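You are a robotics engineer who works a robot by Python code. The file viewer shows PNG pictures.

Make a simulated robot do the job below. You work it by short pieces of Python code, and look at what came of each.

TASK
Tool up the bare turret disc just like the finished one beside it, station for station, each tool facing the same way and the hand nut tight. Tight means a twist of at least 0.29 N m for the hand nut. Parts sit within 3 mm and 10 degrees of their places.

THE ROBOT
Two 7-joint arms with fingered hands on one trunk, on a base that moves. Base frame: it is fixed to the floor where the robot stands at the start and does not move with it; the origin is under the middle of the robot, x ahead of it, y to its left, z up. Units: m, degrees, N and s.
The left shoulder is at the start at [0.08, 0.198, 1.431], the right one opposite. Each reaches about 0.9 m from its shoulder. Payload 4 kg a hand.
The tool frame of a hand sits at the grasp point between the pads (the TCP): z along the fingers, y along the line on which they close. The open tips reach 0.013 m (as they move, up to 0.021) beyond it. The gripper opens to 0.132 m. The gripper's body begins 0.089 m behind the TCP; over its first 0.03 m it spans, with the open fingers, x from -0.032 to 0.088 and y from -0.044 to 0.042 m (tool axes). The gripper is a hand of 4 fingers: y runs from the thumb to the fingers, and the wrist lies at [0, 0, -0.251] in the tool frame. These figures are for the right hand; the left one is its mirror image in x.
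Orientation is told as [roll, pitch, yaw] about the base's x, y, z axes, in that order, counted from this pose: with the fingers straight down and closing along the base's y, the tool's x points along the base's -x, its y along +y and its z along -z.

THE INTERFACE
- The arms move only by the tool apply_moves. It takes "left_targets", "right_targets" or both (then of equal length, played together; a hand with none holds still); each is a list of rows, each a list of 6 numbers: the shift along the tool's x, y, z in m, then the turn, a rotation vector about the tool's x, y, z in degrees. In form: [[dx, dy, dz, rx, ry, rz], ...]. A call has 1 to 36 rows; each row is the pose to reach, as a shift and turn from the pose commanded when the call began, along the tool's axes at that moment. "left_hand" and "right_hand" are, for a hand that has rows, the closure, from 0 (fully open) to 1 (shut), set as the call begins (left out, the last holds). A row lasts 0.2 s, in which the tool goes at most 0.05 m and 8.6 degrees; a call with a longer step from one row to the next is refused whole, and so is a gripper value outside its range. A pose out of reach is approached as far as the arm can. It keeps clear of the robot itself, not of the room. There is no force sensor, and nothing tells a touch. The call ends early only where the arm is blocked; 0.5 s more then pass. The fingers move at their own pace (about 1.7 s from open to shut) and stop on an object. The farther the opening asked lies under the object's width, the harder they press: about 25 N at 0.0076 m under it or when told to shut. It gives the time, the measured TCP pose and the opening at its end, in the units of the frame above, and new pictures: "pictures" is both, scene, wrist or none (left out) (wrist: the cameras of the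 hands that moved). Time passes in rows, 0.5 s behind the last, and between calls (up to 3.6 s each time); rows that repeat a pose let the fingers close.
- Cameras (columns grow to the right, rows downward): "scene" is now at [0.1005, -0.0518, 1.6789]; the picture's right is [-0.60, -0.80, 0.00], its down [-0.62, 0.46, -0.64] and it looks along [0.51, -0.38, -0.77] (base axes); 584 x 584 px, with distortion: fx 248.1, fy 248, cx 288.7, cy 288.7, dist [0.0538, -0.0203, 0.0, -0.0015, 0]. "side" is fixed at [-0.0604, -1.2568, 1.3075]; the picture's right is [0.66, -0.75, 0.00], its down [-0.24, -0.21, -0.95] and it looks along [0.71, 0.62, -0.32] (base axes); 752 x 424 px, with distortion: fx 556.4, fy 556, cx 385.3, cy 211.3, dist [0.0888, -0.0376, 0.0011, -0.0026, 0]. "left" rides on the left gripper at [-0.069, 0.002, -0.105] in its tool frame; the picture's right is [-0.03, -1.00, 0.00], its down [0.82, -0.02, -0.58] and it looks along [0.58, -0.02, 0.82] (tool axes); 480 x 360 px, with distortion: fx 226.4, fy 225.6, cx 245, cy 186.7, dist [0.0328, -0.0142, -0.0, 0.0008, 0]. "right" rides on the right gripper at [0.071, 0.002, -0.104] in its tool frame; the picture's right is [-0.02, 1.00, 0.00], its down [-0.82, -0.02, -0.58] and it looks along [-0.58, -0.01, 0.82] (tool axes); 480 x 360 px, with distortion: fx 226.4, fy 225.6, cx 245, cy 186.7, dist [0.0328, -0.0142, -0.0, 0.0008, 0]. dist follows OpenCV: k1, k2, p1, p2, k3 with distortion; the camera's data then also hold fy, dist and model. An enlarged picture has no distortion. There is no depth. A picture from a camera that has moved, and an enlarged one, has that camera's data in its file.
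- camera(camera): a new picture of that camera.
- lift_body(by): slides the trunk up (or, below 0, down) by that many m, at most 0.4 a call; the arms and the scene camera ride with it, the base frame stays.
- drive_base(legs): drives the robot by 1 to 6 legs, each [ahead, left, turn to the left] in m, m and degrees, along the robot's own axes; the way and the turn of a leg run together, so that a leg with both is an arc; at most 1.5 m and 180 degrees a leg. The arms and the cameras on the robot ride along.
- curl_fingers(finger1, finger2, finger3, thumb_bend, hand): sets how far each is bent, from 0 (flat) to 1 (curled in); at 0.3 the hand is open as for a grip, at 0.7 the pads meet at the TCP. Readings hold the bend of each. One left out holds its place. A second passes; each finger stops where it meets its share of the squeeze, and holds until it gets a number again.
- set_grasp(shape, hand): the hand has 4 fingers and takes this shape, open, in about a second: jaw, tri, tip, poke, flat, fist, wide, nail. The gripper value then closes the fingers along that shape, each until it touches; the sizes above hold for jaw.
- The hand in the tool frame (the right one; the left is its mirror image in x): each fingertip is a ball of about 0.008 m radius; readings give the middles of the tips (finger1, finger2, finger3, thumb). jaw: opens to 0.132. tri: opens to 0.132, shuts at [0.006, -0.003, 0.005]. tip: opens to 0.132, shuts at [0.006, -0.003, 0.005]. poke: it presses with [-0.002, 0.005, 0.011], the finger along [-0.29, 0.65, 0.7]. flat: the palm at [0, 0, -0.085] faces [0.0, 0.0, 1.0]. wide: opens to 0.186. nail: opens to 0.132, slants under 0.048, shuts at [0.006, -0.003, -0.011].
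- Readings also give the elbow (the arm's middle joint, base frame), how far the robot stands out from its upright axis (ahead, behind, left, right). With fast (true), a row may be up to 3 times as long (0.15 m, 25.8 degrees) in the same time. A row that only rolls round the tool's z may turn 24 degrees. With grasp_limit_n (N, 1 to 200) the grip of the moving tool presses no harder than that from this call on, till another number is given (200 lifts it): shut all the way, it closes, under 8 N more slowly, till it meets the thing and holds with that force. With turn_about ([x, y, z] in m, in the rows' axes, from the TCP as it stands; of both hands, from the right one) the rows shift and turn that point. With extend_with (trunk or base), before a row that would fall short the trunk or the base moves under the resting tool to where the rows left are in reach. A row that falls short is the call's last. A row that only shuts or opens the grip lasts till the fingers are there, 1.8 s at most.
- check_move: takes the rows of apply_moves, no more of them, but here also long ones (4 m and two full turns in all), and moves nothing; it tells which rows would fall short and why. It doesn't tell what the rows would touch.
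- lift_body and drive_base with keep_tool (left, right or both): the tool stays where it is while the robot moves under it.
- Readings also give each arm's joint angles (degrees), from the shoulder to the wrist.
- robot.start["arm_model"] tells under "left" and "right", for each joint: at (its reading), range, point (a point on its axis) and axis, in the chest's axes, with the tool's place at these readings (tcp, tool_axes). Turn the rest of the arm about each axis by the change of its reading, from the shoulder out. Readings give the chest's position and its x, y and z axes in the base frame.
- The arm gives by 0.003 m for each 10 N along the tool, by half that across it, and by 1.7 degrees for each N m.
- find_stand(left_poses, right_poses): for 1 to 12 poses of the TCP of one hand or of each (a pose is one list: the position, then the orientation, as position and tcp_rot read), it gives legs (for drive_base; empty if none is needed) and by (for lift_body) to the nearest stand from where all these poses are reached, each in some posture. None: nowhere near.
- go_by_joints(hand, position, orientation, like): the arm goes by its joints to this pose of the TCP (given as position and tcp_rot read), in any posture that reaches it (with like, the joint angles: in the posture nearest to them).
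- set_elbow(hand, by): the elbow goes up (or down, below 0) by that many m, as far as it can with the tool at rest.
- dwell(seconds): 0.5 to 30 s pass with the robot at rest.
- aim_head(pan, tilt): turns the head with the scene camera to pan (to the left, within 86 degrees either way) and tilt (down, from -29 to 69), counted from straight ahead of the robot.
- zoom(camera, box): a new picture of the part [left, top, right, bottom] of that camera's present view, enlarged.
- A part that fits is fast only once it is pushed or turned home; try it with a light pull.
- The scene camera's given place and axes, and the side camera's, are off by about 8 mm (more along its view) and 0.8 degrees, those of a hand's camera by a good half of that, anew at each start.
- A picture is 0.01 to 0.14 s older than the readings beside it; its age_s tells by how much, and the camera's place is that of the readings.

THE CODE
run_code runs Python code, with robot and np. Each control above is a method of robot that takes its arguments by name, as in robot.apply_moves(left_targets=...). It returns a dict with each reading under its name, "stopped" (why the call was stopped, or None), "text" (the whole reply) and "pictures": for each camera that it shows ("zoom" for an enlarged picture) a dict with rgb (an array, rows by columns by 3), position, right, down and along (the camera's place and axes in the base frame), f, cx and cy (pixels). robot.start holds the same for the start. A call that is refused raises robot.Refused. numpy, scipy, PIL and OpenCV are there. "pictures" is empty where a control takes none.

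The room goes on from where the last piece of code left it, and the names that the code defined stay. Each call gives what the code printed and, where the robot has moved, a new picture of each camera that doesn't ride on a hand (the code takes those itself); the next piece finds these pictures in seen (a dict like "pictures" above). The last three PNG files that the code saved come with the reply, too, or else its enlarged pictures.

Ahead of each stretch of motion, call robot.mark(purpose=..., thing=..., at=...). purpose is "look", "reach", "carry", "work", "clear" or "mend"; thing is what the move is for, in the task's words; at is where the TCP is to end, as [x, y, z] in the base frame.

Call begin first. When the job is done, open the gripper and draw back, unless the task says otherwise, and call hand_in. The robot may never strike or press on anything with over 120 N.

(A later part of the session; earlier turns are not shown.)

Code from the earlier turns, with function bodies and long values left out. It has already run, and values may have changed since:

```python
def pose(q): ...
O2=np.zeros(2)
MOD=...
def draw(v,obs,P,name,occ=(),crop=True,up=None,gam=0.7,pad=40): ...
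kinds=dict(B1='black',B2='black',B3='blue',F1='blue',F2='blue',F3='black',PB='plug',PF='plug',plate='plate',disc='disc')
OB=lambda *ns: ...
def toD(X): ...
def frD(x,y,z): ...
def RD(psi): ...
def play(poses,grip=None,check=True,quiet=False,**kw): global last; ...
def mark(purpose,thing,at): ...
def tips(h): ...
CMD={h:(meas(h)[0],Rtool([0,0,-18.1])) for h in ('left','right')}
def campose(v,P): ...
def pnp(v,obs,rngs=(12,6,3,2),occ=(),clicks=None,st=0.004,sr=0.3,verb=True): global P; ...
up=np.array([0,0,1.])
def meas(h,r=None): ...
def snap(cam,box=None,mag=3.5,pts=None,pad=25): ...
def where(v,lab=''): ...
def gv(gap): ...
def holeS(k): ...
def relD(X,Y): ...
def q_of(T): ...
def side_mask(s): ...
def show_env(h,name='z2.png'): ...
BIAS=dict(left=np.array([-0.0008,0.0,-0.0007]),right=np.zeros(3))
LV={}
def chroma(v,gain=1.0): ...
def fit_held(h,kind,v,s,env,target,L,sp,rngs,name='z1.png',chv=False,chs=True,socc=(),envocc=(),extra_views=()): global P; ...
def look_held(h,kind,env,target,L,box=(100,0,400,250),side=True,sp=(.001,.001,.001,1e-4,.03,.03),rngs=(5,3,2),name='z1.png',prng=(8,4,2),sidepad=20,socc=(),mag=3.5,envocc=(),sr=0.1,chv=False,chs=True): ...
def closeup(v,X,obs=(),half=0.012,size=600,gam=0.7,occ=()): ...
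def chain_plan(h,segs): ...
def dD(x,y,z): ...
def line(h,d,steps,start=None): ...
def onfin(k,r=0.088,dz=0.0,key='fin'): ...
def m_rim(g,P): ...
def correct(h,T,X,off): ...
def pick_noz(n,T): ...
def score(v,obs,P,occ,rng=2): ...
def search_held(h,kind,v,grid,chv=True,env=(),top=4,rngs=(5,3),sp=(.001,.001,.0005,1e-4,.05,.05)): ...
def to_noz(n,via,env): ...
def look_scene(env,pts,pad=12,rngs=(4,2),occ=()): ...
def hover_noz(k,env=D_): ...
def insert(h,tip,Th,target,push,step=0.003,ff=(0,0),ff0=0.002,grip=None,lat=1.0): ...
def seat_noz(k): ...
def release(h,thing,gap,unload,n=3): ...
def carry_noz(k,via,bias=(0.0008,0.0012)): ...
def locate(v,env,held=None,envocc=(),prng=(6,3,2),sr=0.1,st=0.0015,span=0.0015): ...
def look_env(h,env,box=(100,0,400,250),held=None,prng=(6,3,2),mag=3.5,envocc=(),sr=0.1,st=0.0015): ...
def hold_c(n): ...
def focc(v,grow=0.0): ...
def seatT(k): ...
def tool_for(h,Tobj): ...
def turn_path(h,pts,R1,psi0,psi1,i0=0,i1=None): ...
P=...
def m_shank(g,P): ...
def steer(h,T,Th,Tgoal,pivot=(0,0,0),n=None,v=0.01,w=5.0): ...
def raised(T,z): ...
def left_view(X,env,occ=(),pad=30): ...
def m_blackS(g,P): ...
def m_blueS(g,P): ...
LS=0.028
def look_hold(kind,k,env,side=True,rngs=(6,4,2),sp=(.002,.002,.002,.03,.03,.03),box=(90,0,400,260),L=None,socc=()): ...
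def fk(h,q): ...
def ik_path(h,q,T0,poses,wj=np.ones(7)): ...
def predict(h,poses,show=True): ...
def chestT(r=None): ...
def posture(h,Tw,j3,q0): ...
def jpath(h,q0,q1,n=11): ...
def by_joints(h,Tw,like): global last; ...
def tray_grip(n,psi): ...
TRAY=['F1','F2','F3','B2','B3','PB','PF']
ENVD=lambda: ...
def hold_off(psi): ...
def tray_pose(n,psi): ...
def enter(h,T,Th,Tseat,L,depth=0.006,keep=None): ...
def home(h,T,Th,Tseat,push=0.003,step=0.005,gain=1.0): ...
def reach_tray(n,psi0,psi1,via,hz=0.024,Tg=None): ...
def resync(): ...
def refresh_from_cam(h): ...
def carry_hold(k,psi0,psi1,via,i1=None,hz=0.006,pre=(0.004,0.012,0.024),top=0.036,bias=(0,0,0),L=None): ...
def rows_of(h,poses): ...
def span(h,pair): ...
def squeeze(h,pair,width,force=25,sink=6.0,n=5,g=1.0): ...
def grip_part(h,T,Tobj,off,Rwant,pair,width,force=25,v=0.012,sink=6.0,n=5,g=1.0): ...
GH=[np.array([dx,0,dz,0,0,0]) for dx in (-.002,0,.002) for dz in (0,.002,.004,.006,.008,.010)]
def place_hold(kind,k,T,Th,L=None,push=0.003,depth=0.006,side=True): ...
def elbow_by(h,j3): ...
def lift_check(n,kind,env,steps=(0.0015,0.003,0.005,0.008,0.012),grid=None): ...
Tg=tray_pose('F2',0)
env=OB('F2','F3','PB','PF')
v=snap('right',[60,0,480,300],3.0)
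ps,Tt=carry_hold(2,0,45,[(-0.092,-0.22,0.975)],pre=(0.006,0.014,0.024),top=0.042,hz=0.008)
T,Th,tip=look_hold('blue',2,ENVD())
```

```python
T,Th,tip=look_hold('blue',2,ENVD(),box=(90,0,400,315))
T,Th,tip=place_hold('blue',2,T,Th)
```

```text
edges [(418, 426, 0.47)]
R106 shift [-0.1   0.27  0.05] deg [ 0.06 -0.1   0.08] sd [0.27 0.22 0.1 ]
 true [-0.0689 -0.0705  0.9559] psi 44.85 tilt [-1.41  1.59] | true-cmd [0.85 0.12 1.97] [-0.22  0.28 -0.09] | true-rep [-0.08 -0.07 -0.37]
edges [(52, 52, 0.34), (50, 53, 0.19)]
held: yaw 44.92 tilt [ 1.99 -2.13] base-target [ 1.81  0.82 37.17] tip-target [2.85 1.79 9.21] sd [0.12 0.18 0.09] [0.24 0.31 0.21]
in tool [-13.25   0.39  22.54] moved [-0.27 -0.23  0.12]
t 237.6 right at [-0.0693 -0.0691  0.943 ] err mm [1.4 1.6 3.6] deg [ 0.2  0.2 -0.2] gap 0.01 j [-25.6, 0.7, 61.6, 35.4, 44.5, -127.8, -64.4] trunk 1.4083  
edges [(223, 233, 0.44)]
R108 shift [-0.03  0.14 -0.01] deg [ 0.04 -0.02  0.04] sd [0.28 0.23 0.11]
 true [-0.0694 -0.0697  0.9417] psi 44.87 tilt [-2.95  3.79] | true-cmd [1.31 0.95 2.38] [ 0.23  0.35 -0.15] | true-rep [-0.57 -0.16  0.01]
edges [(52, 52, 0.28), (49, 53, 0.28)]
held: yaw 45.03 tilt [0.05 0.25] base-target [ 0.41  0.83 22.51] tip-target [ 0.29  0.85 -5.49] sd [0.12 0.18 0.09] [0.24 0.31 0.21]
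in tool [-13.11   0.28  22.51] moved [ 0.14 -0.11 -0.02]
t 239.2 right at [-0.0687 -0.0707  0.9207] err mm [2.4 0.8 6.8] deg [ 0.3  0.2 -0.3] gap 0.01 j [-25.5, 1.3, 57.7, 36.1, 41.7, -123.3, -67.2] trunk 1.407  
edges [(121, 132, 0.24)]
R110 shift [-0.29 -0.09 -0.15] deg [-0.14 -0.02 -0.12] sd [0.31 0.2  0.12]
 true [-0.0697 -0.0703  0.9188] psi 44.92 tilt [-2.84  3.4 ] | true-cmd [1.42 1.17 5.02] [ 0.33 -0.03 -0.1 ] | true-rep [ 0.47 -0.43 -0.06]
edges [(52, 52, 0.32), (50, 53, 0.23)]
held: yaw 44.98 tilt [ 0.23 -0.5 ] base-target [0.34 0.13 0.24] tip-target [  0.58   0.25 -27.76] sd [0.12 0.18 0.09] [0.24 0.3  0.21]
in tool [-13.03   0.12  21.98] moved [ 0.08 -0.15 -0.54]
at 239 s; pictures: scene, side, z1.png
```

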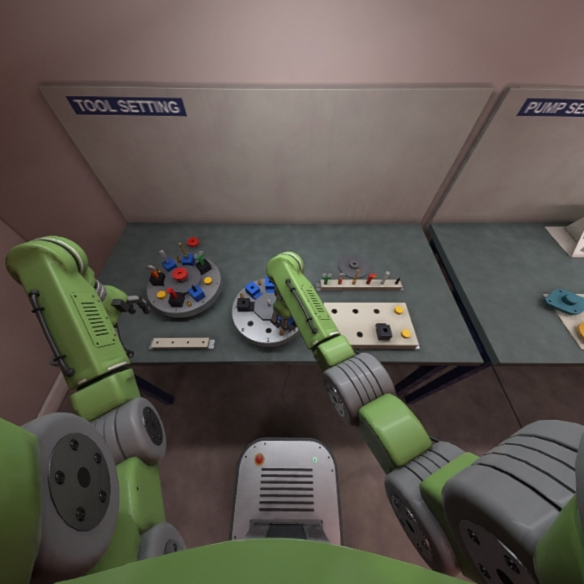

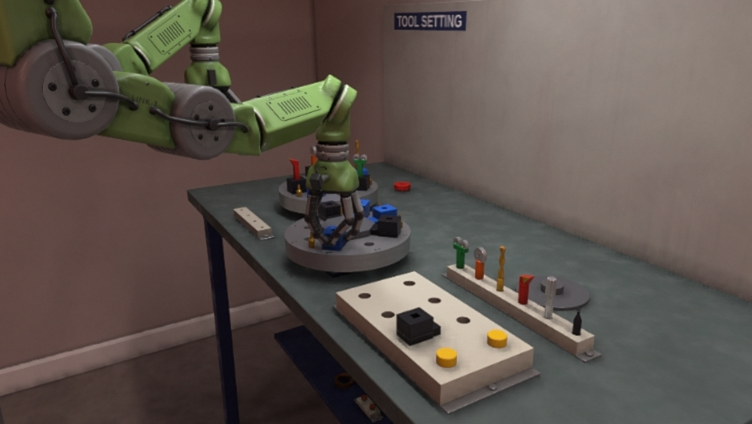

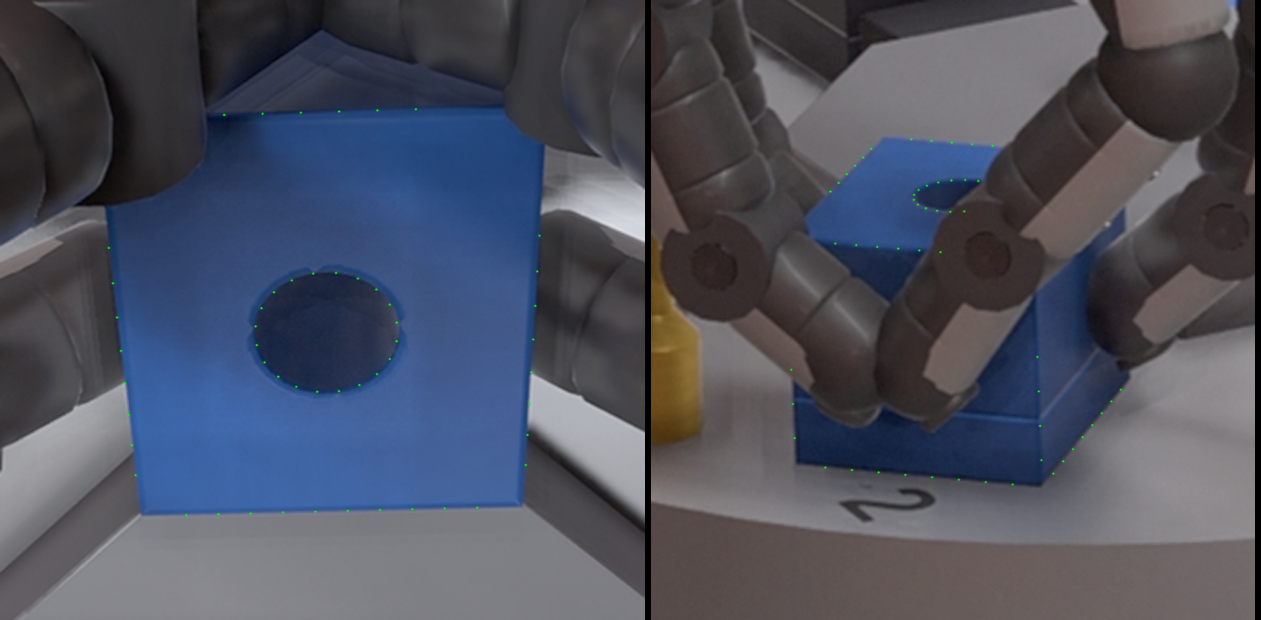

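```python
P['S2']=q_of(seatT(2)); kinds['S2']='blue'; PLACED=OB('S7','S6','S5','S4','S2'); TRAY.remove('F2')
off=T[0]-CMD['right'][0]
release('right','tool holder',0.041,(0,0,0.003),n=4); tips('right')
CMD['right']=(meas('right')[0]+dD(0,0,-0.0015),CMD['right'][1])
ps,qs,Tg=reach_tray('F3',45,0,[(-0.085,-0.13,0.965),(-0.1,-0.3,0.955)],hz=0.024)
print(qs.round(0)[::2])
```

```text
t 240.4 right at [-0.0691 -0.0703  0.9204] err mm [2.1 1.2 3.5] deg [ 0.4  0.2 -0.3] gap 0.042 j [-25.5, 1.4, 57.7, 35.9, 41.8, -123.3, -67.2] trunk 1.4068  
jaw [0.58, 0.57, 0.57, 0.57] [[18.6, 29.3, 5.1], [-17.3, 28.4, 5.2], [-17.7, -29.0, 4.7], [17.8, -27.9, 5.1]]
predict end [  18.  -21.   69.   50.   43. -122.  -66.] min x3 0.008 j7 -67.0 -58.0 j6 133.0
every row is in reach
[[ -25.    1.   59.   36.   42. -124.  -67.]
 [ -25.   -1.   64.   36.   46. -129.  -64.]
 [ -17.  -14.   74.   42.   49. -133.  -59.]
 [  -6.  -22.   77.   47.   48. -132.  -59.]
 [   6.  -25.   77.   50.   47. -130.  -60.]
 [  17.  -22.   73.   50.   45. -127.  -63.]
 [  18.  -21.   69.   50.   43. -122.  -66.]]
at 240 s; pictures: scene, side
```

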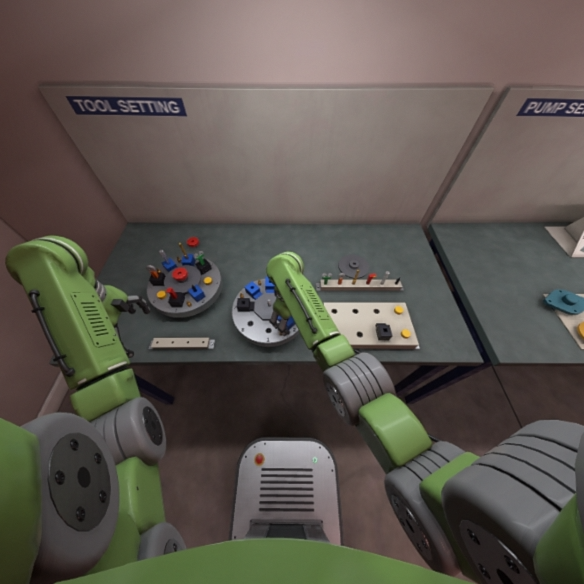

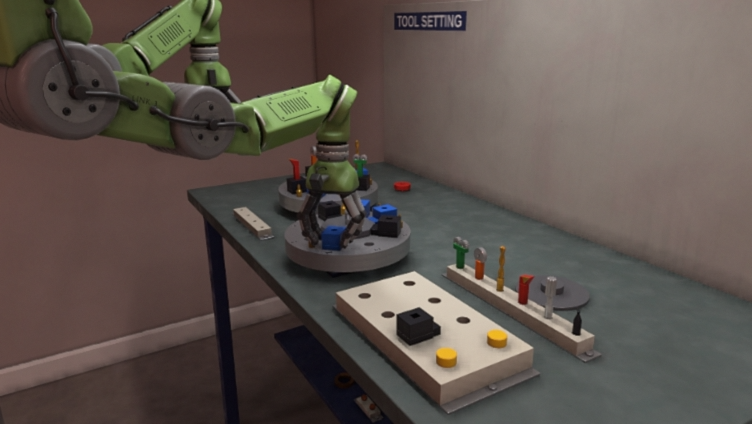

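```python
mark('reach','tool holder',Tg[0])
play({'right':ps},{'right':gv(0.046)})
env=OB('F3','PB','PF')
v,T=look_env('right',env,(60,0,420,300),mag=3.0,st=0.002); show_env('right','z1.png')
```

```text
t 243.5 right at [-0.1067 -0.3815  0.9206] err mm [-1.3 -1.5  0.4] deg [0.2 0.2 0.1] gap 0.0459 j [17.6, -20.5, 68.8, 50.3, 42.5, -122.5, -65.9] trunk 1.4064  
edges [(83, 83, 0.25)]
R112 shift [-0.08 -0.04 -0.07] deg [-0.07  0.02  0.01] sd [0.23 0.26 0.23]
 true [-0.1072 -0.3808  0.9188] psi 0.21 tilt [0.05 0.18] | true-cmd [-1.89 -0.76 -1.33] [0.05 0.18 0.21] | true-rep [ 0.55  0.87 -0.73]
at 243 s; pictures: scene, side, z1.png
```

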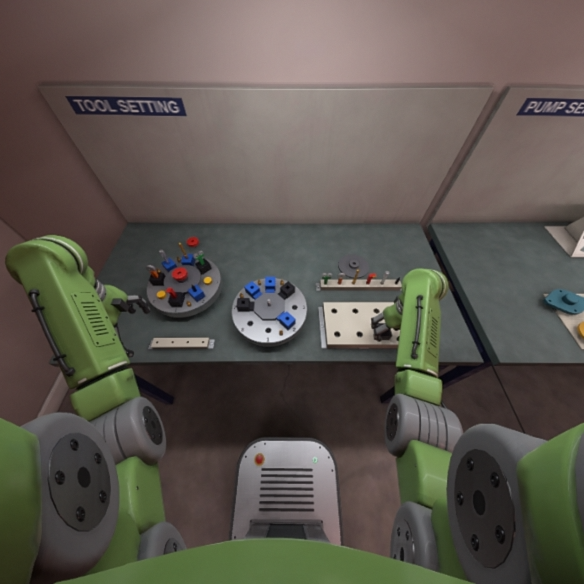

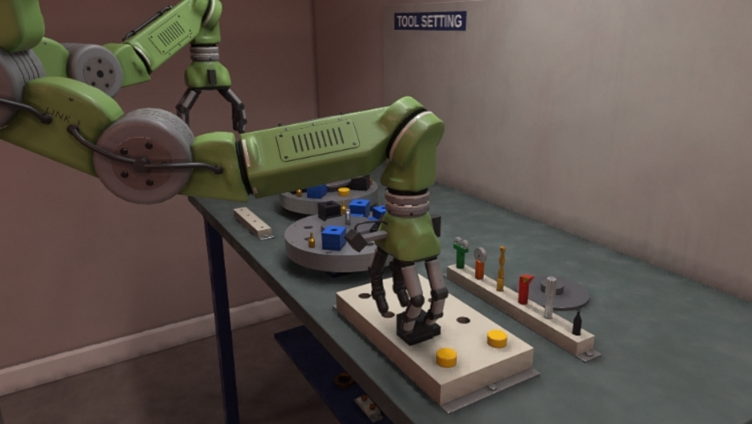

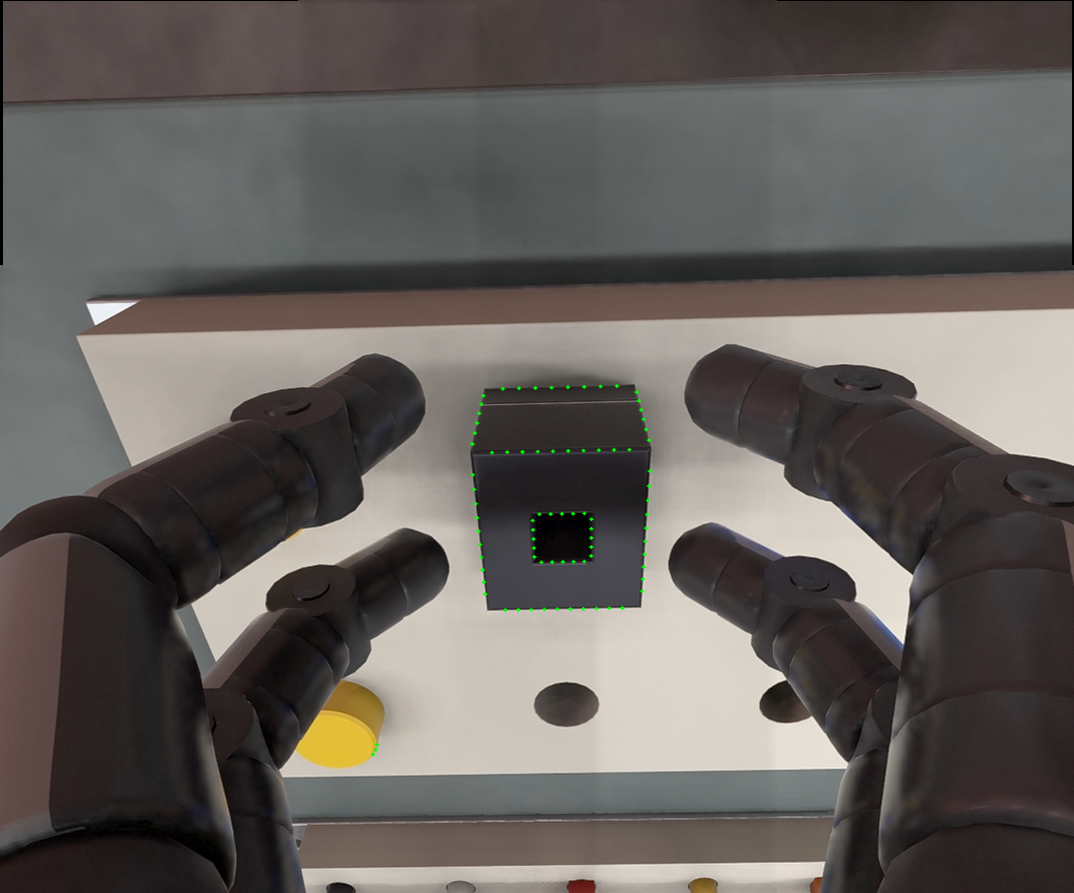

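```python
grip_part('right',T,pose(P['F3']),hold_off(0)+[0,0,-0.0005],RD(0),'far',36,v=0.012,n=6)
mark('carry','tool holder',tool_for('right',seatT(1))[0])
T,Th,tip=lift_check('F3','black',OB('PB','PF'))
```

```text
t 244.7 right at [-0.1062 -0.3796  0.8966] err mm [-2.7 -0.3 -0.4] deg [ 0.4  0.4 -0.3] gap 0.0459 j [17.4, -18.8, 65.0, 49.5, 40.0, -118.1, -67.7] trunk 1.4064  
t 250.8 right at [-0.1048 -0.3812  0.8969] err mm [ 0.5 -1.1  1.2] deg [ 0.4  0.4 -0.5] gap 0.0098 j [17.3, -18.8, 64.9, 49.5, 39.9, -118.1, -67.7] trunk 1.4064  
jaw [0.72, 0.61, 0.62, 0.71] [[18.2, 4.4, 3.9], [-17.4, 22.2, 5.4], [-17.7, -23.3, 3.7], [17.8, -5.7, 3.7]]
span 29.5 of 36.0
t 252.1 right at [-0.1057 -0.382   0.9077] err mm [-0.4 -1.9  0. ] deg [ 0.3  0.4 -0.5] gap 0.0098 j [17.5, -19.6, 67.0, 49.7, 41.3, -120.4, -66.5] trunk 1.4067  
jaw [0.72, 0.61, 0.62, 0.71] [[18.2, 4.4, 3.9], [-17.4, 22.2, 5.4], [-17.5, -23.0, 5.6], [17.8, -5.7, 3.7]]
Traceback (most recent call last):
  File "code110", line 3, in <module>
    T,Th,tip=lift_check('F3','black',OB('PB','PF'))
             ~~~~~~~~~~^^^^^^^^^^^^^^^^^^^^^^^^^^^^
  File "code91", line 4, in lift_check
    v,T=look_env('right',env,(90,0,400,315),held=kind,sr=0.1,st=0.001)
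        ~~~~~~~~^^^^^^^^^^^^^^^^^^^^^^^^^^^^^^^^^^^^^^^^^^^^^^^^^^^^^^
  File "code12", line 38, in solve
    s=least_squares(f,x0,x_scale=np.minimum(sg,0.01),max_nfev=nfev,diff_step=None)
  File "code12", line 35, in f
    r=resfun(up(x))
ValueError: need at least one array to concatenate
at 253 s; pictures: scene, side, 1323_zoom.png, 1324_zoom.png, 1325_zoom.png
```

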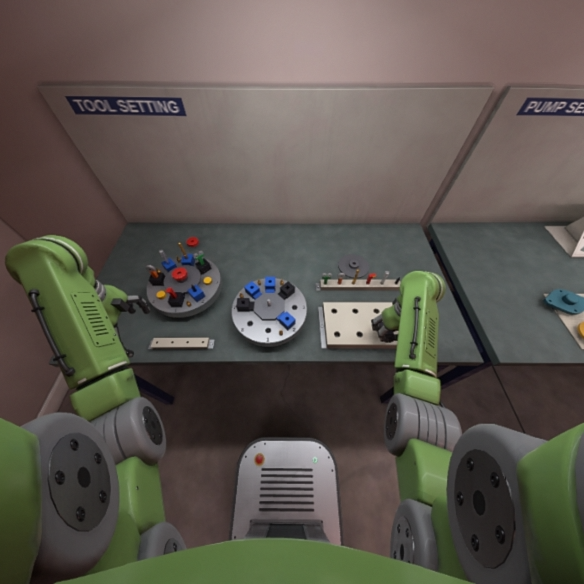

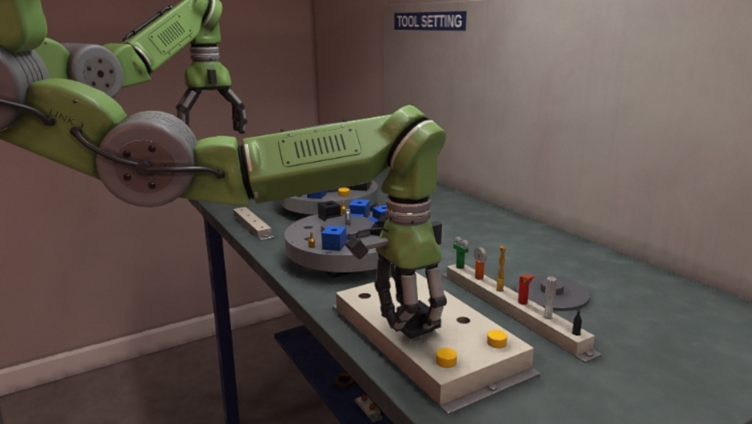

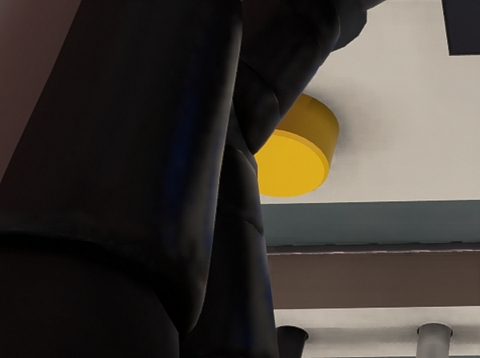

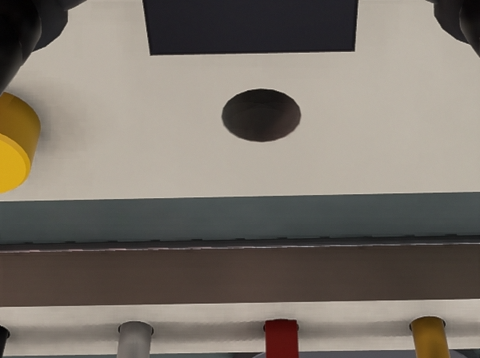

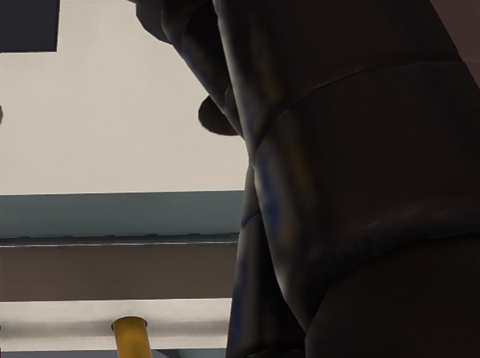

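```python
v=snap('right',[90,0,400,315],3.5); v['T0']=campose(v,P); v['T0']=(v['T0'][0]+BIAS['right'],v['T0'][1]); T=where(v)
s=snap('side',pts=[P['F3'][:3]+0.025*up],mag=6,pad=20)
search_held('right','black',v,GH,chv=False,rngs=(8,4),sp=(.002,.002,.003,.03,.03,.03))
T,Th,tip=fit_held('right','black',v,s,[],P['F3'][:3],LS,(.002,.002,.002,.03,.03,.03),(6,4,2),chs=False)
```

```text
true [-0.1065 -0.3815  0.9083] psi -0.36 tilt [0.13 0.39] | true-cmd [-1.16 -1.45  0.6 ] [ 0.13  0.39 -0.36] | true-rep [-0.12  0.08 -1.11]
scores [42.6, 42.3, 42.2, 40.1]
edges [(55, 56, 0.28), (39, 42, 0.41)]
held: yaw 0.04 tilt [0.28 0.54] base-target [-0.83 -1.31 12.53] tip-target [ -1.1   -1.18 -15.47] sd [0.14 0.15 0.08] [0.21 0.29 0.19]
in tool [-16.     0.18  24.46] moved [-0.21 -0.03  0.21]
at 257 s; pictures: z1.png
```

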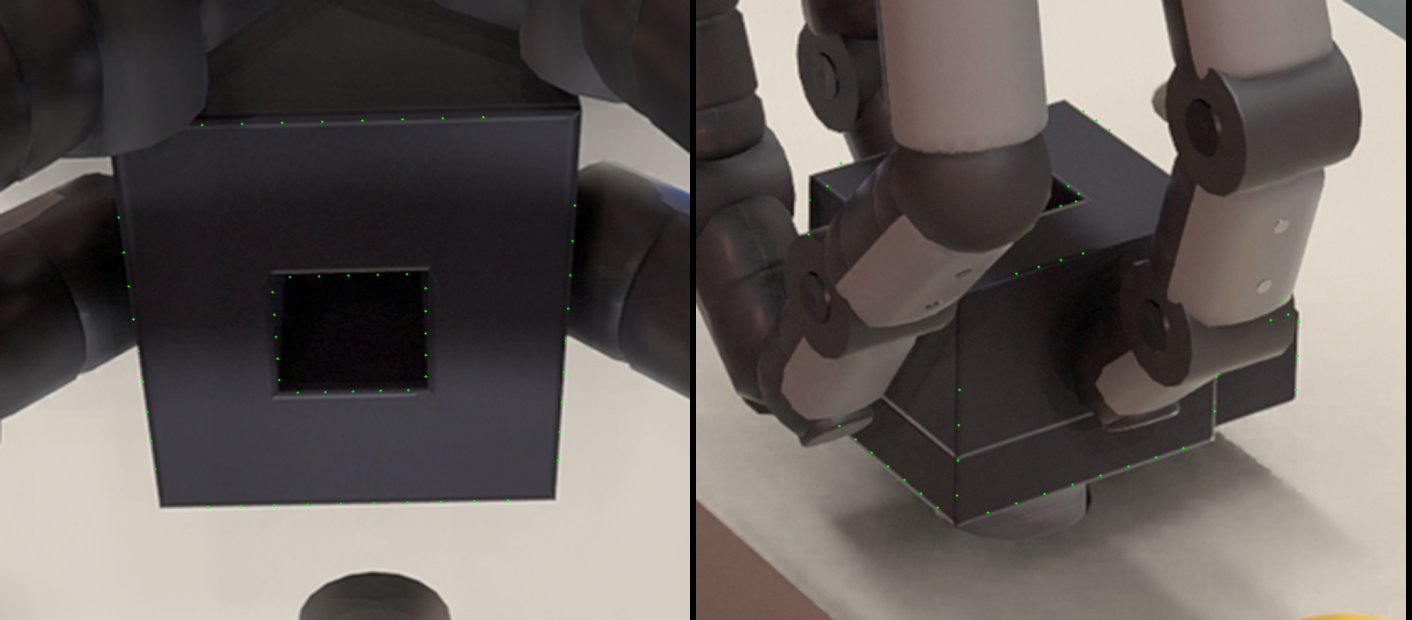

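```python
ps,Tt=carry_hold(1,0,0,[(-0.106,-0.26,0.985),(-0.106,-0.1,1.0)],pre=(0.005,0.012,0.022),top=0.04,hz=0.007)
print(np.array([toD(p[0]) for p in ps]).round(3))
mark('carry','tool holder',Tt[0])
play({'right':ps}); tips('right')
T,Th,tip=look_hold('black',1,ENVD(),box=(90,0,400,315))
show_env('right')
```

```text
predict end [ -34.   -4.   66.   31.   38. -114.  -18.] min x3 -0.007 j7 -66.0 -11.0 j6 133.0
17 every row is in reach
[[-0.105 -0.38   0.913]
 [-0.105 -0.38   0.92 ]
 [-0.105 -0.38   0.93 ]
 [-0.105 -0.378  0.944]
 [-0.106 -0.347  0.958]
 [-0.106 -0.312  0.969]
 [-0.106 -0.278  0.979]
 [-0.106 -0.242  0.987]
 [-0.106 -0.206  0.99 ]
 [-0.106 -0.17   0.993]
 [-0.106 -0.134  0.997]
 [-0.106 -0.098  0.999]
 [-0.105 -0.062  0.997]
 [-0.105 -0.025  0.995]
 [-0.104 -0.     0.982]
 [-0.104 -0.     0.962]
 [-0.104 -0.     0.955]]
t 263.2 right at [-0.103   0.0008  0.9564] err mm [1.1 0.9 1.3] deg [-0.1  0.4 -0.1] gap 0.0098 j [-34.7, -5.5, 74.0, 28.5, 40.6, -119.8, -14.6] trunk 1.4054  
jaw [0.72, 0.61, 0.61, 0.71] [[18.2, 4.4, 3.9], [-17.4, 22.2, 5.4], [-17.5, -23.0, 5.6], [17.8, -5.7, 3.7]]
edges [(432, 438, 0.39)]
R116 shift [-0.02  0.48  0.01] deg [-0.01 -0.15  0.01] sd [0.27 0.21 0.11]
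 true [-0.1019  0.0008  0.9556] psi -0.56 tilt [-0.43  0.04] | true-cmd [2.12 0.81 0.49] [-0.28  0.19 -0.16] | true-rep [-0.62  0.28 -0.74]
edges [(56, 56, 0.28), (60, 63, 0.33)]
held: yaw -0.37 tilt [-0.53  0.26] base-target [ 2.05  0.45 35.17] tip-target [1.92 0.2  7.17] sd [0.13 0.16 0.07] [0.22 0.28 0.17]
in tool [-16.    -0.01  24.74] moved [-0.01 -0.19  0.27]
at 266 s; pictures: scene, side, z1.png, z2.png
```

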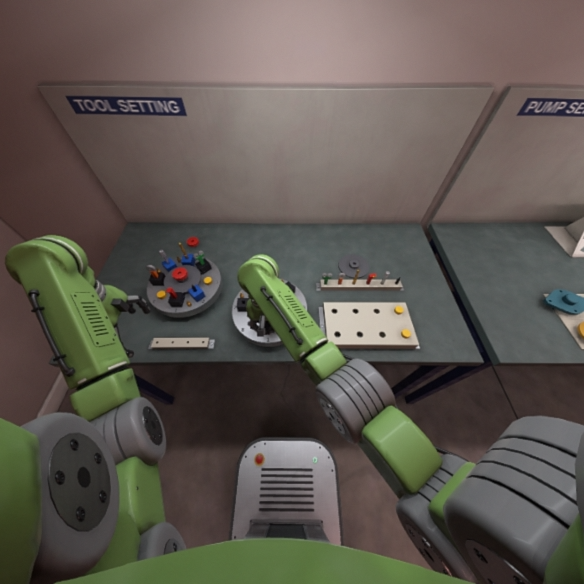

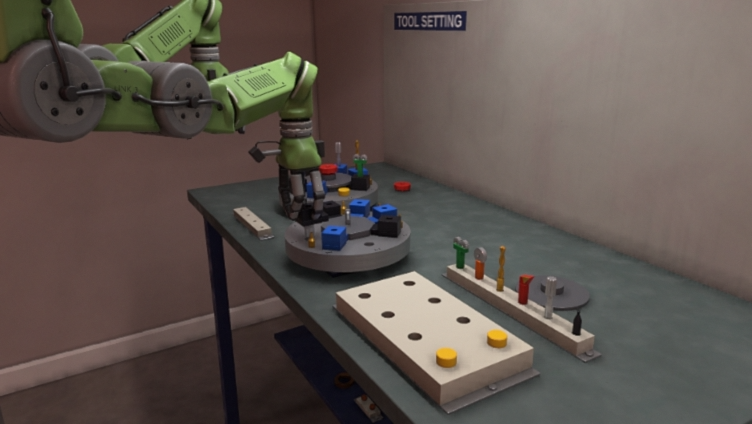

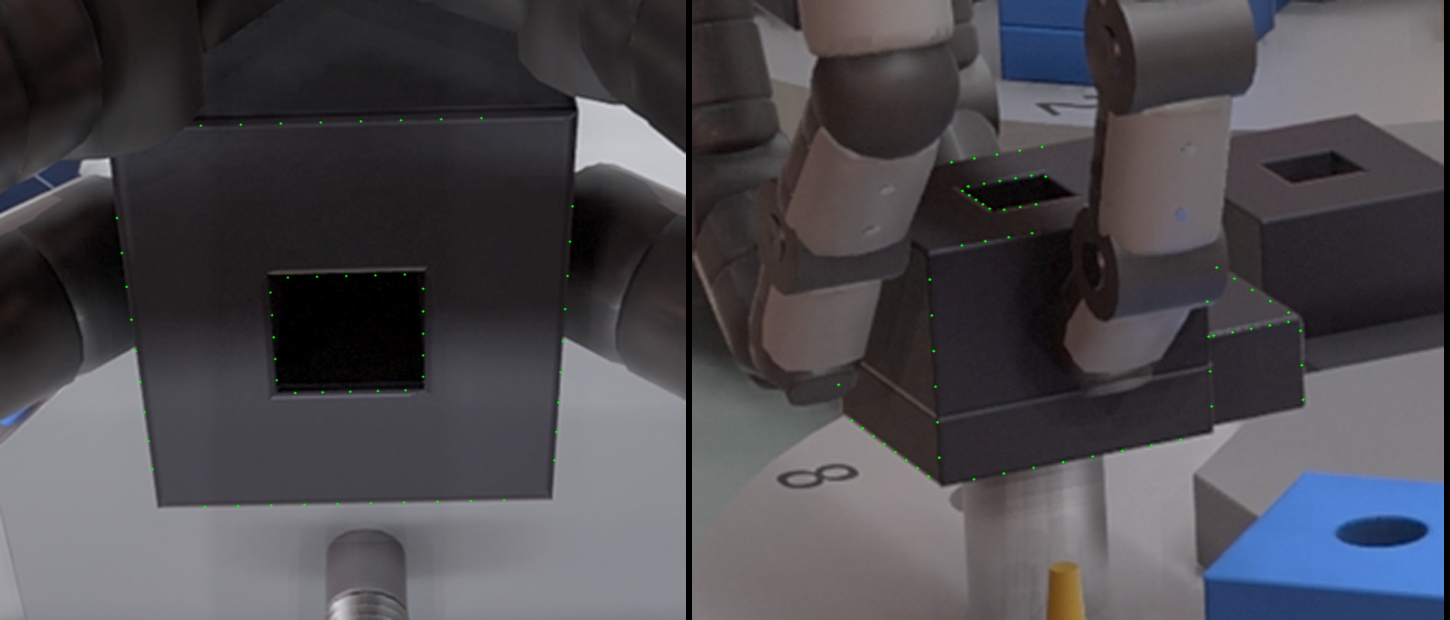

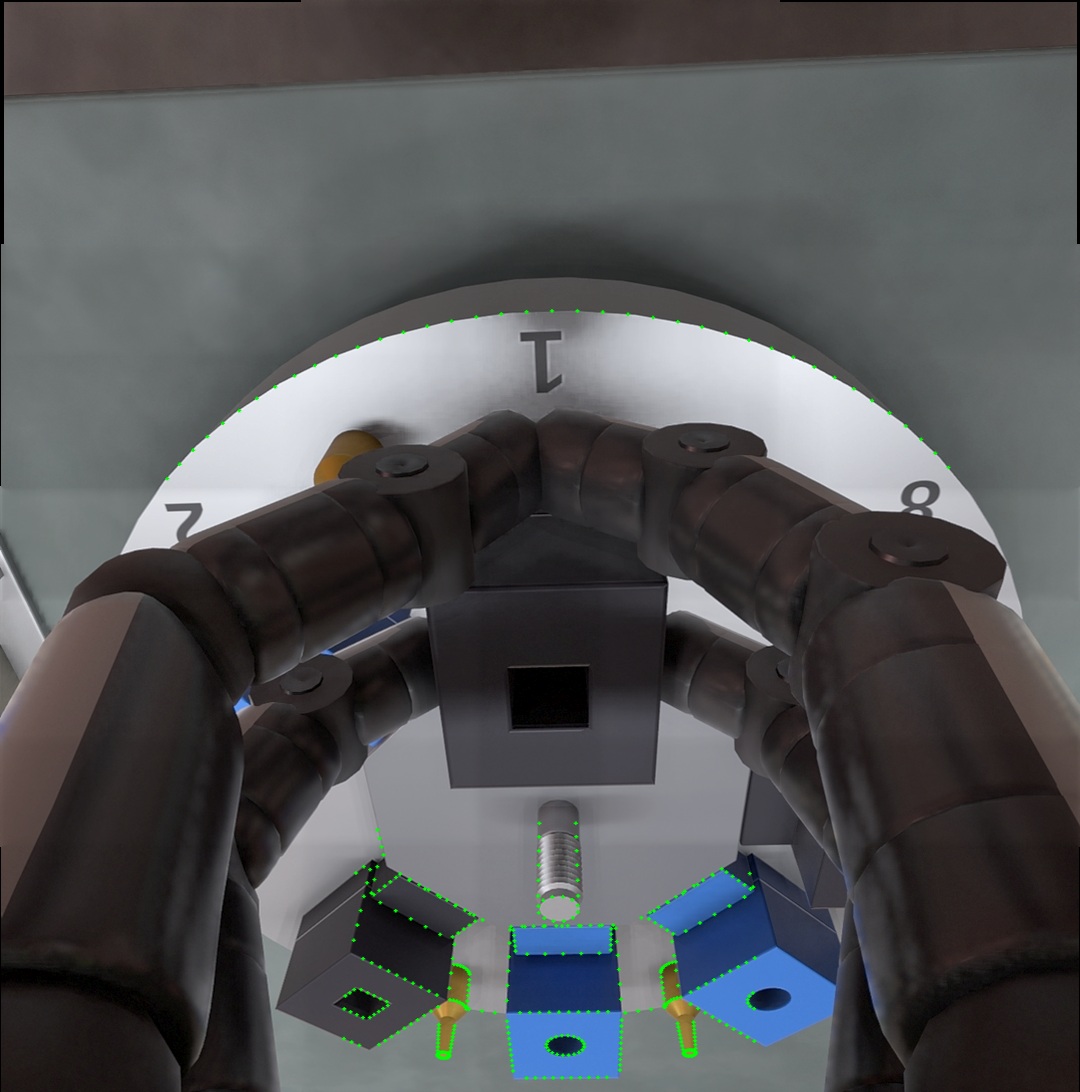

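```python
T,Th,tip=place_hold('black',1,T,Th)
```

```text
t 269.3 right at [-0.1044 -0.0001  0.9428] err mm [1.8 0.7 1. ] deg [-0.1  0.3 -0.6] gap 0.0098 j [-34.7, -6.2, 72.2, 29.5, 39.2, -116.9, -16.1] trunk 1.4054  
edges [(323, 334, 0.34)]
R118 shift [0.07 0.06 0.02] deg [ 0.04 -0.01 -0.07] sd [0.23 0.19 0.11]
 true [-0.1042  0.0005  0.9409] psi -0.44 tilt [ 0.05 -0.24] | true-cmd [ 2.04  1.29 -0.97] [-0.33  0.17 -0.42] | true-rep [-0.32  0.69 -1.44]
edges [(56, 56, 0.46), (59, 61, 0.35)]
held: yaw -0.38 tilt [-0.4   0.16] base-target [-0.34  0.19 20.78] tip-target [-0.42  0.   -7.22] sd [0.13 0.17 0.07] [0.23 0.29 0.17]
in tool [-15.74  -0.21  24.5 ] moved [ 0.26 -0.2  -0.24]
t 275.0 right at [-0.104   0.0003  0.9214] err mm [1.9 1.3 3.3] deg [-0.1  0.2 -0.6] gap 0.0098 j [-34.7, -5.4, 68.8, 29.7, 37.2, -113.2, -18.1] trunk 1.4055  
edges [(177, 190, 0.3)]
R120 shift [-0.07  0.06 -0.05] deg [-0.04 -0.01 -0.01] sd [0.22 0.17 0.12]
 true [-0.1039  0.0004  0.9198] psi -0.40 tilt [ 0.11 -0.44] | true-cmd [1.99 1.34 1.75] [-0.27 -0.03 -0.38] | true-rep [-0.86  0.12 -1.34]
edges [(56, 57, 0.37), (47, 48, 0.35)]
held: yaw -0.53 tilt [-0.31  0.6 ] base-target [-0.26  0.1   0.22] tip-target [ -0.56  -0.05 -27.78] sd [0.14 0.17 0.08] [0.23 0.3  0.18]
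in tool [-15.44  -0.19  24.06] moved [ 0.3   0.02 -0.44]
at 278 s; pictures: scene, side, z1.png
```

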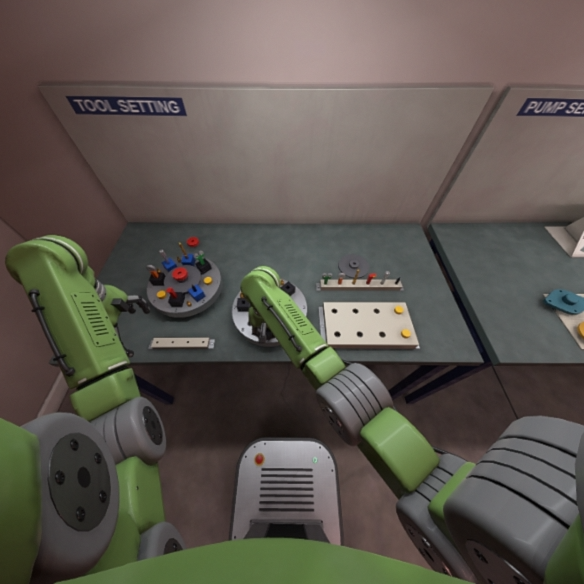

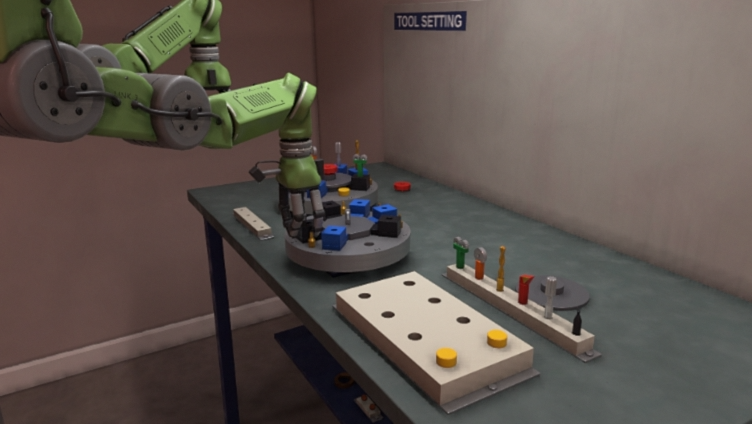

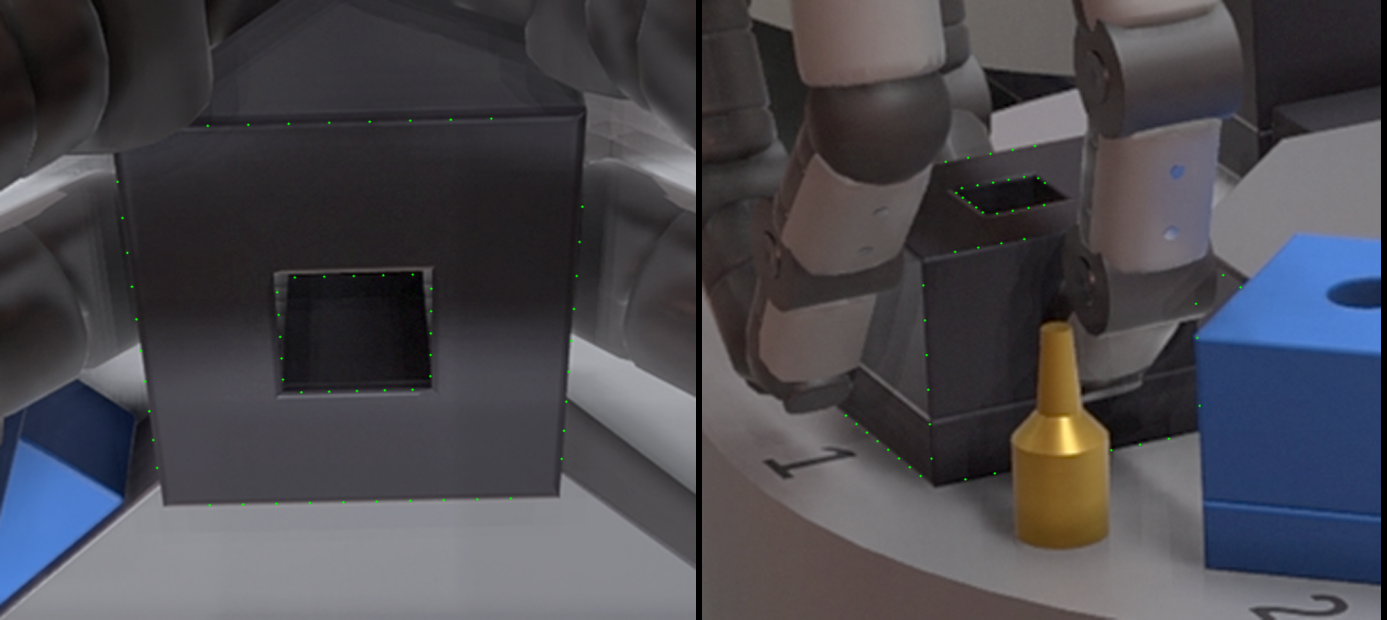

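```python
P['S1']=q_of(seatT(1)); kinds['S1']='black'; PLACED=OB('S7','S6','S5','S4','S2','S1'); TRAY.remove('F3')
release('right','tool holder',0.040,(0,0,0.002),n=4); tips('right')
CMD['right']=(meas('right')[0]+dD(0,0,-0.001),CMD['right'][1])
PO=np.array([-0.018,0,0.0158])
def plug_pose(n,psi): R=RD(psi); return (P[n][:3]-R@PO,R)
for n,psi in (('PF',0),('PF',-20),('PF',30),('PB',0),('PB',-30)):
    ps,qs,Tg=reach_tray(n,0,psi,[(-0.104,-0.06,0.968),(-0.095,-0.33,0.945)],hz=0.018,Tg=plug_pose(n,psi))
    for k,p2 in ((8,-45),(3,90)):
        R=RD(p2); G2=(holeS(k)-R@PO,R)
        wp=turn_path('right',[Tg[0]+0.05*up,G2[0]+0.08*up,G2[0]],R,psi,p2,0,1)
        wp=[(Tg[0]+0.05*up,Tg[1])]+[(Tg[0]+(G2[0]-Tg[0])*f+0.07*up,RD(psi+(p2-psi)*f)) for f in np.linspace(0.1,1,10)]+[G2]
        print('  ',n,psi,k,end=' '); predict('right',ps+wp)
```

```text
t 279.0 right at [-0.1041  0.0002  0.9216] err mm [1.8 1.1 1.5] deg [-0.1  0.2 -0.6] gap 0.0405 j [-34.7, -5.5, 68.9, 29.7, 37.2, -113.3, -18.1] trunk 1.4054  
jaw [0.58, 0.58, 0.57, 0.57] [[18.1, 27.0, 5.0], [-18.4, 27.9, 6.2], [-17.9, -28.9, 4.4], [17.7, -28.5, 5.2]]
predict end [  27.  -14.   66.   44.   39. -118.  -78.] min x3 -0.003 j7 -78.0 -15.0 j6 125.0
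every row is in reach
   PF 0 8 predict end [ -40.   19.   52.   14.   32. -103.   27.] min x3 -0.004 j7 -78.0 32.0 j6 127.0
   PF 0 3 predict end [ -18.   13.   44.   37.   38. -115. -124.] min x3 -0.003 j7 -124.0 -15.0 j6 131.0
predict end [  27.  -15.   69.   41.   39. -116.  -58.] min x3 -0.005 j7 -58.0 -15.0 j6 124.0
every row is in reach
   PF -20 8 predict end [ -40.   19.   52.   14.   32. -103.   27.] min x3 -0.005 j7 -58.0 32.0 j6 126.0
   PF -20 3 predict end [ -18.   13.   44.   37.   38. -116. -124.] min x3 -0.005 j7 -124.0 -15.0 j6 130.0
predict end [  28.  -11.   61.   47.   41. -120. -108.] min x3 -0.001 j7 -108.0 -15.0 j6 127.0
every row is in reach
   PF 30 8 predict end [ -40.   19.   52.   14.   32. -103.   27.] min x3 -0.001 j7 -108.0 32.0 j6 130.0
   PF 30 3 predict end [ -18.   13.   44.   36.   38. -115. -124.] min x3 -0.001 j7 -124.0 -15.0 j6 132.0
predict end [  23.   11.   50.   30.   36. -111.  -77.] min x3 -0.003 j7 -77.0 -15.0 j6 125.0
every row is in reach
   PB 0 8 predict end [ -40.   19.   52.   13.   32. -103.   27.] min x3 -0.003 j7 -77.0 32.0 j6 125.0
   PB 0 3 predict end [ -18.   13.   44.   37.   38. -115. -124.] min x3 -0.003 j7 -124.0 -15.0 j6 129.0
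predict end [  22.   10.   54.   26.   35. -109.  -46.] min x3 -0.005 j7 -46.0 -15.0 j6 123.0
every row is in reach
   PB -30 8 predict end [ -40.   19.   52.   14.   32. -103.   27.] min x3 -0.005 j7 -46.0 32.0 j6 123.0
   PB -30 3 predict end [ -18.   13.   44.   37.   38. -116. -124.] min x3 -0.005 j7 -124.0 -15.0 j6 129.0
at 279 s; pictures: scene, side
```

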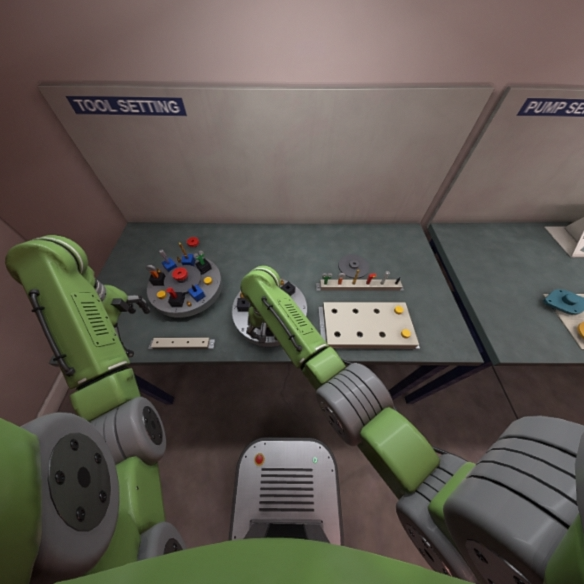

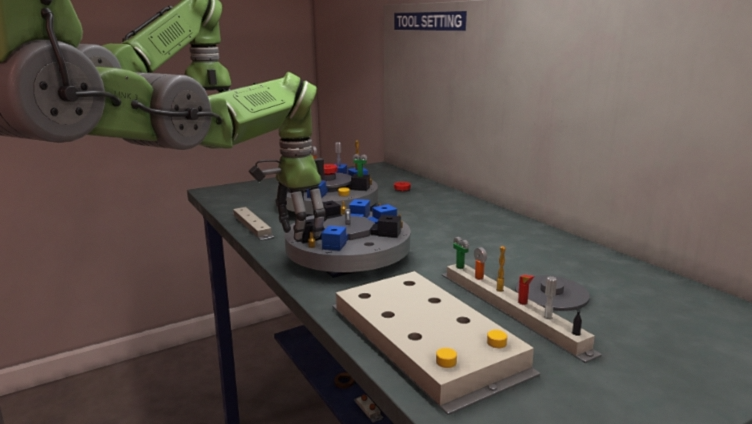

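```python
m=robot.start['arm_model']['right']
for k,v in m.items(): print(k,np.round(np.array(v,float),3).tolist())
print(toD(chestT()[0]))
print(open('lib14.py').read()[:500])
```

```text
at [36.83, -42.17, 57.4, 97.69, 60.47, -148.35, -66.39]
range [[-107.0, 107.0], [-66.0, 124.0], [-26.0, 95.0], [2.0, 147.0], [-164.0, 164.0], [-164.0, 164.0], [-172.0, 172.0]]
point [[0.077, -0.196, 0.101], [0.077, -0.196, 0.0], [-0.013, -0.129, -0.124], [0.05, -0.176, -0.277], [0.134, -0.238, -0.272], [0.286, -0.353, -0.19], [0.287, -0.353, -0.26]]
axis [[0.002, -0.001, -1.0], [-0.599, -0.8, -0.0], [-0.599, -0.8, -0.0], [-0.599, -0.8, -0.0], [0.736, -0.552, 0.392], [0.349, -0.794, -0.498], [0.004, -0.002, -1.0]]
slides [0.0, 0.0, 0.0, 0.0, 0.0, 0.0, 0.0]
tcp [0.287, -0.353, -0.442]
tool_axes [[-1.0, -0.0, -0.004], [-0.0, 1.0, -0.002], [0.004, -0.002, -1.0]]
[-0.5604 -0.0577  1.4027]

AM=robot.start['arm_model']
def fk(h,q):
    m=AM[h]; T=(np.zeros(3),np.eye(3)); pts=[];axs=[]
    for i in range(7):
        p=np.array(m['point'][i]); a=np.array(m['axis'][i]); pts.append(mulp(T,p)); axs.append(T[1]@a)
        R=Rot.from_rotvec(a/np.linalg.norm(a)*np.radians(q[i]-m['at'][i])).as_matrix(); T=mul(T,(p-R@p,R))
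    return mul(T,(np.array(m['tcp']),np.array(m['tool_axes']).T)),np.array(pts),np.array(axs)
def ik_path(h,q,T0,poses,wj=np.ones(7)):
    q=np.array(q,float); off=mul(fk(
at 279 s; pictures: none, as the robot has not moved
```

```python
ps,qs,Tg=reach_tray('PF',0,0,[(-0.104,-0.06,0.966),(-0.106,-0.33,0.942)],hz=0.018,Tg=plug_pose('PF',0))
print(np.array([toD(p[0]) for p in ps]).round(3))
mark('reach','blanking plug',Tg[0])
play({'right':ps},{'right':gv(0.040)},grasp_limit_n=12)
def m_plug(g,P):
    r,h=P['d_plug']; g.circ([0,0,h-0.0005],r,32,'back'); g.circ([0,0,0],r,32,'front'); g.sil(O2,0,h-0.001,r,n=4); g.scyl(O2,r,0,h)
def m_tray(g,P):
    for x in (0,-0.09):
        for y in (-0.23,-0.305,-0.38): g.circ([x,y,0],0.01,24)
MOD['tray']=m_tray; P['tray']=np.r_[frD(0,0,0.8711),P['disc'][3]]
env=OB('PB','PF')
v,T=look_env('right',env,(60,0,420,300),mag=3.0,st=0.002); draw(v,env+[('tray','tray')],P,'z1.png',occ=focc(v),crop=False);
```

```text
predict end [  27.  -14.   66.   44.   39. -118.  -78.] min x3 -0.009 j7 -78.0 -15.0 j6 124.0
every row is in reach
[[-0.104  0.     0.927]
 [-0.104  0.     0.939]
 [-0.104 -0.004  0.953]
 [-0.104 -0.041  0.963]
 [-0.104 -0.082  0.964]
 [-0.104 -0.122  0.96 ]
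 [-0.105 -0.163  0.957]
 [-0.105 -0.204  0.953]
 [-0.105 -0.245  0.95 ]
 [-0.106 -0.286  0.946]
 [-0.106 -0.327  0.942]
 [-0.107 -0.368  0.938]
 [-0.107 -0.408  0.934]
 [-0.108 -0.447  0.929]
 [-0.108 -0.455  0.913]
 [-0.108 -0.455  0.905]]
t 282.8 right at [-0.1095 -0.4566  0.9052] err mm [-1.4 -1.6  0.3] deg [ 0.2 -0.1 -0.6] gap 0.0406 j [27.5, -13.7, 67.2, 41.0, 39.0, -116.0, -78.9] trunk 1.4072  
edges [(78, 78, 0.13)]
R122 shift [-0.    0.02  0.02] deg [ 0.   -0.01  0.02] sd [0.26 0.25 0.29]
 true [-0.1102 -0.456   0.9042] psi -0.33 tilt [ 0.13 -0.04] | true-cmd [-2.16 -1.05 -0.61] [ 0.13 -0.04 -0.33] | true-rep [-0.44  0.25 -0.14]
at 283 s; pictures: scene, side, z1.png
```

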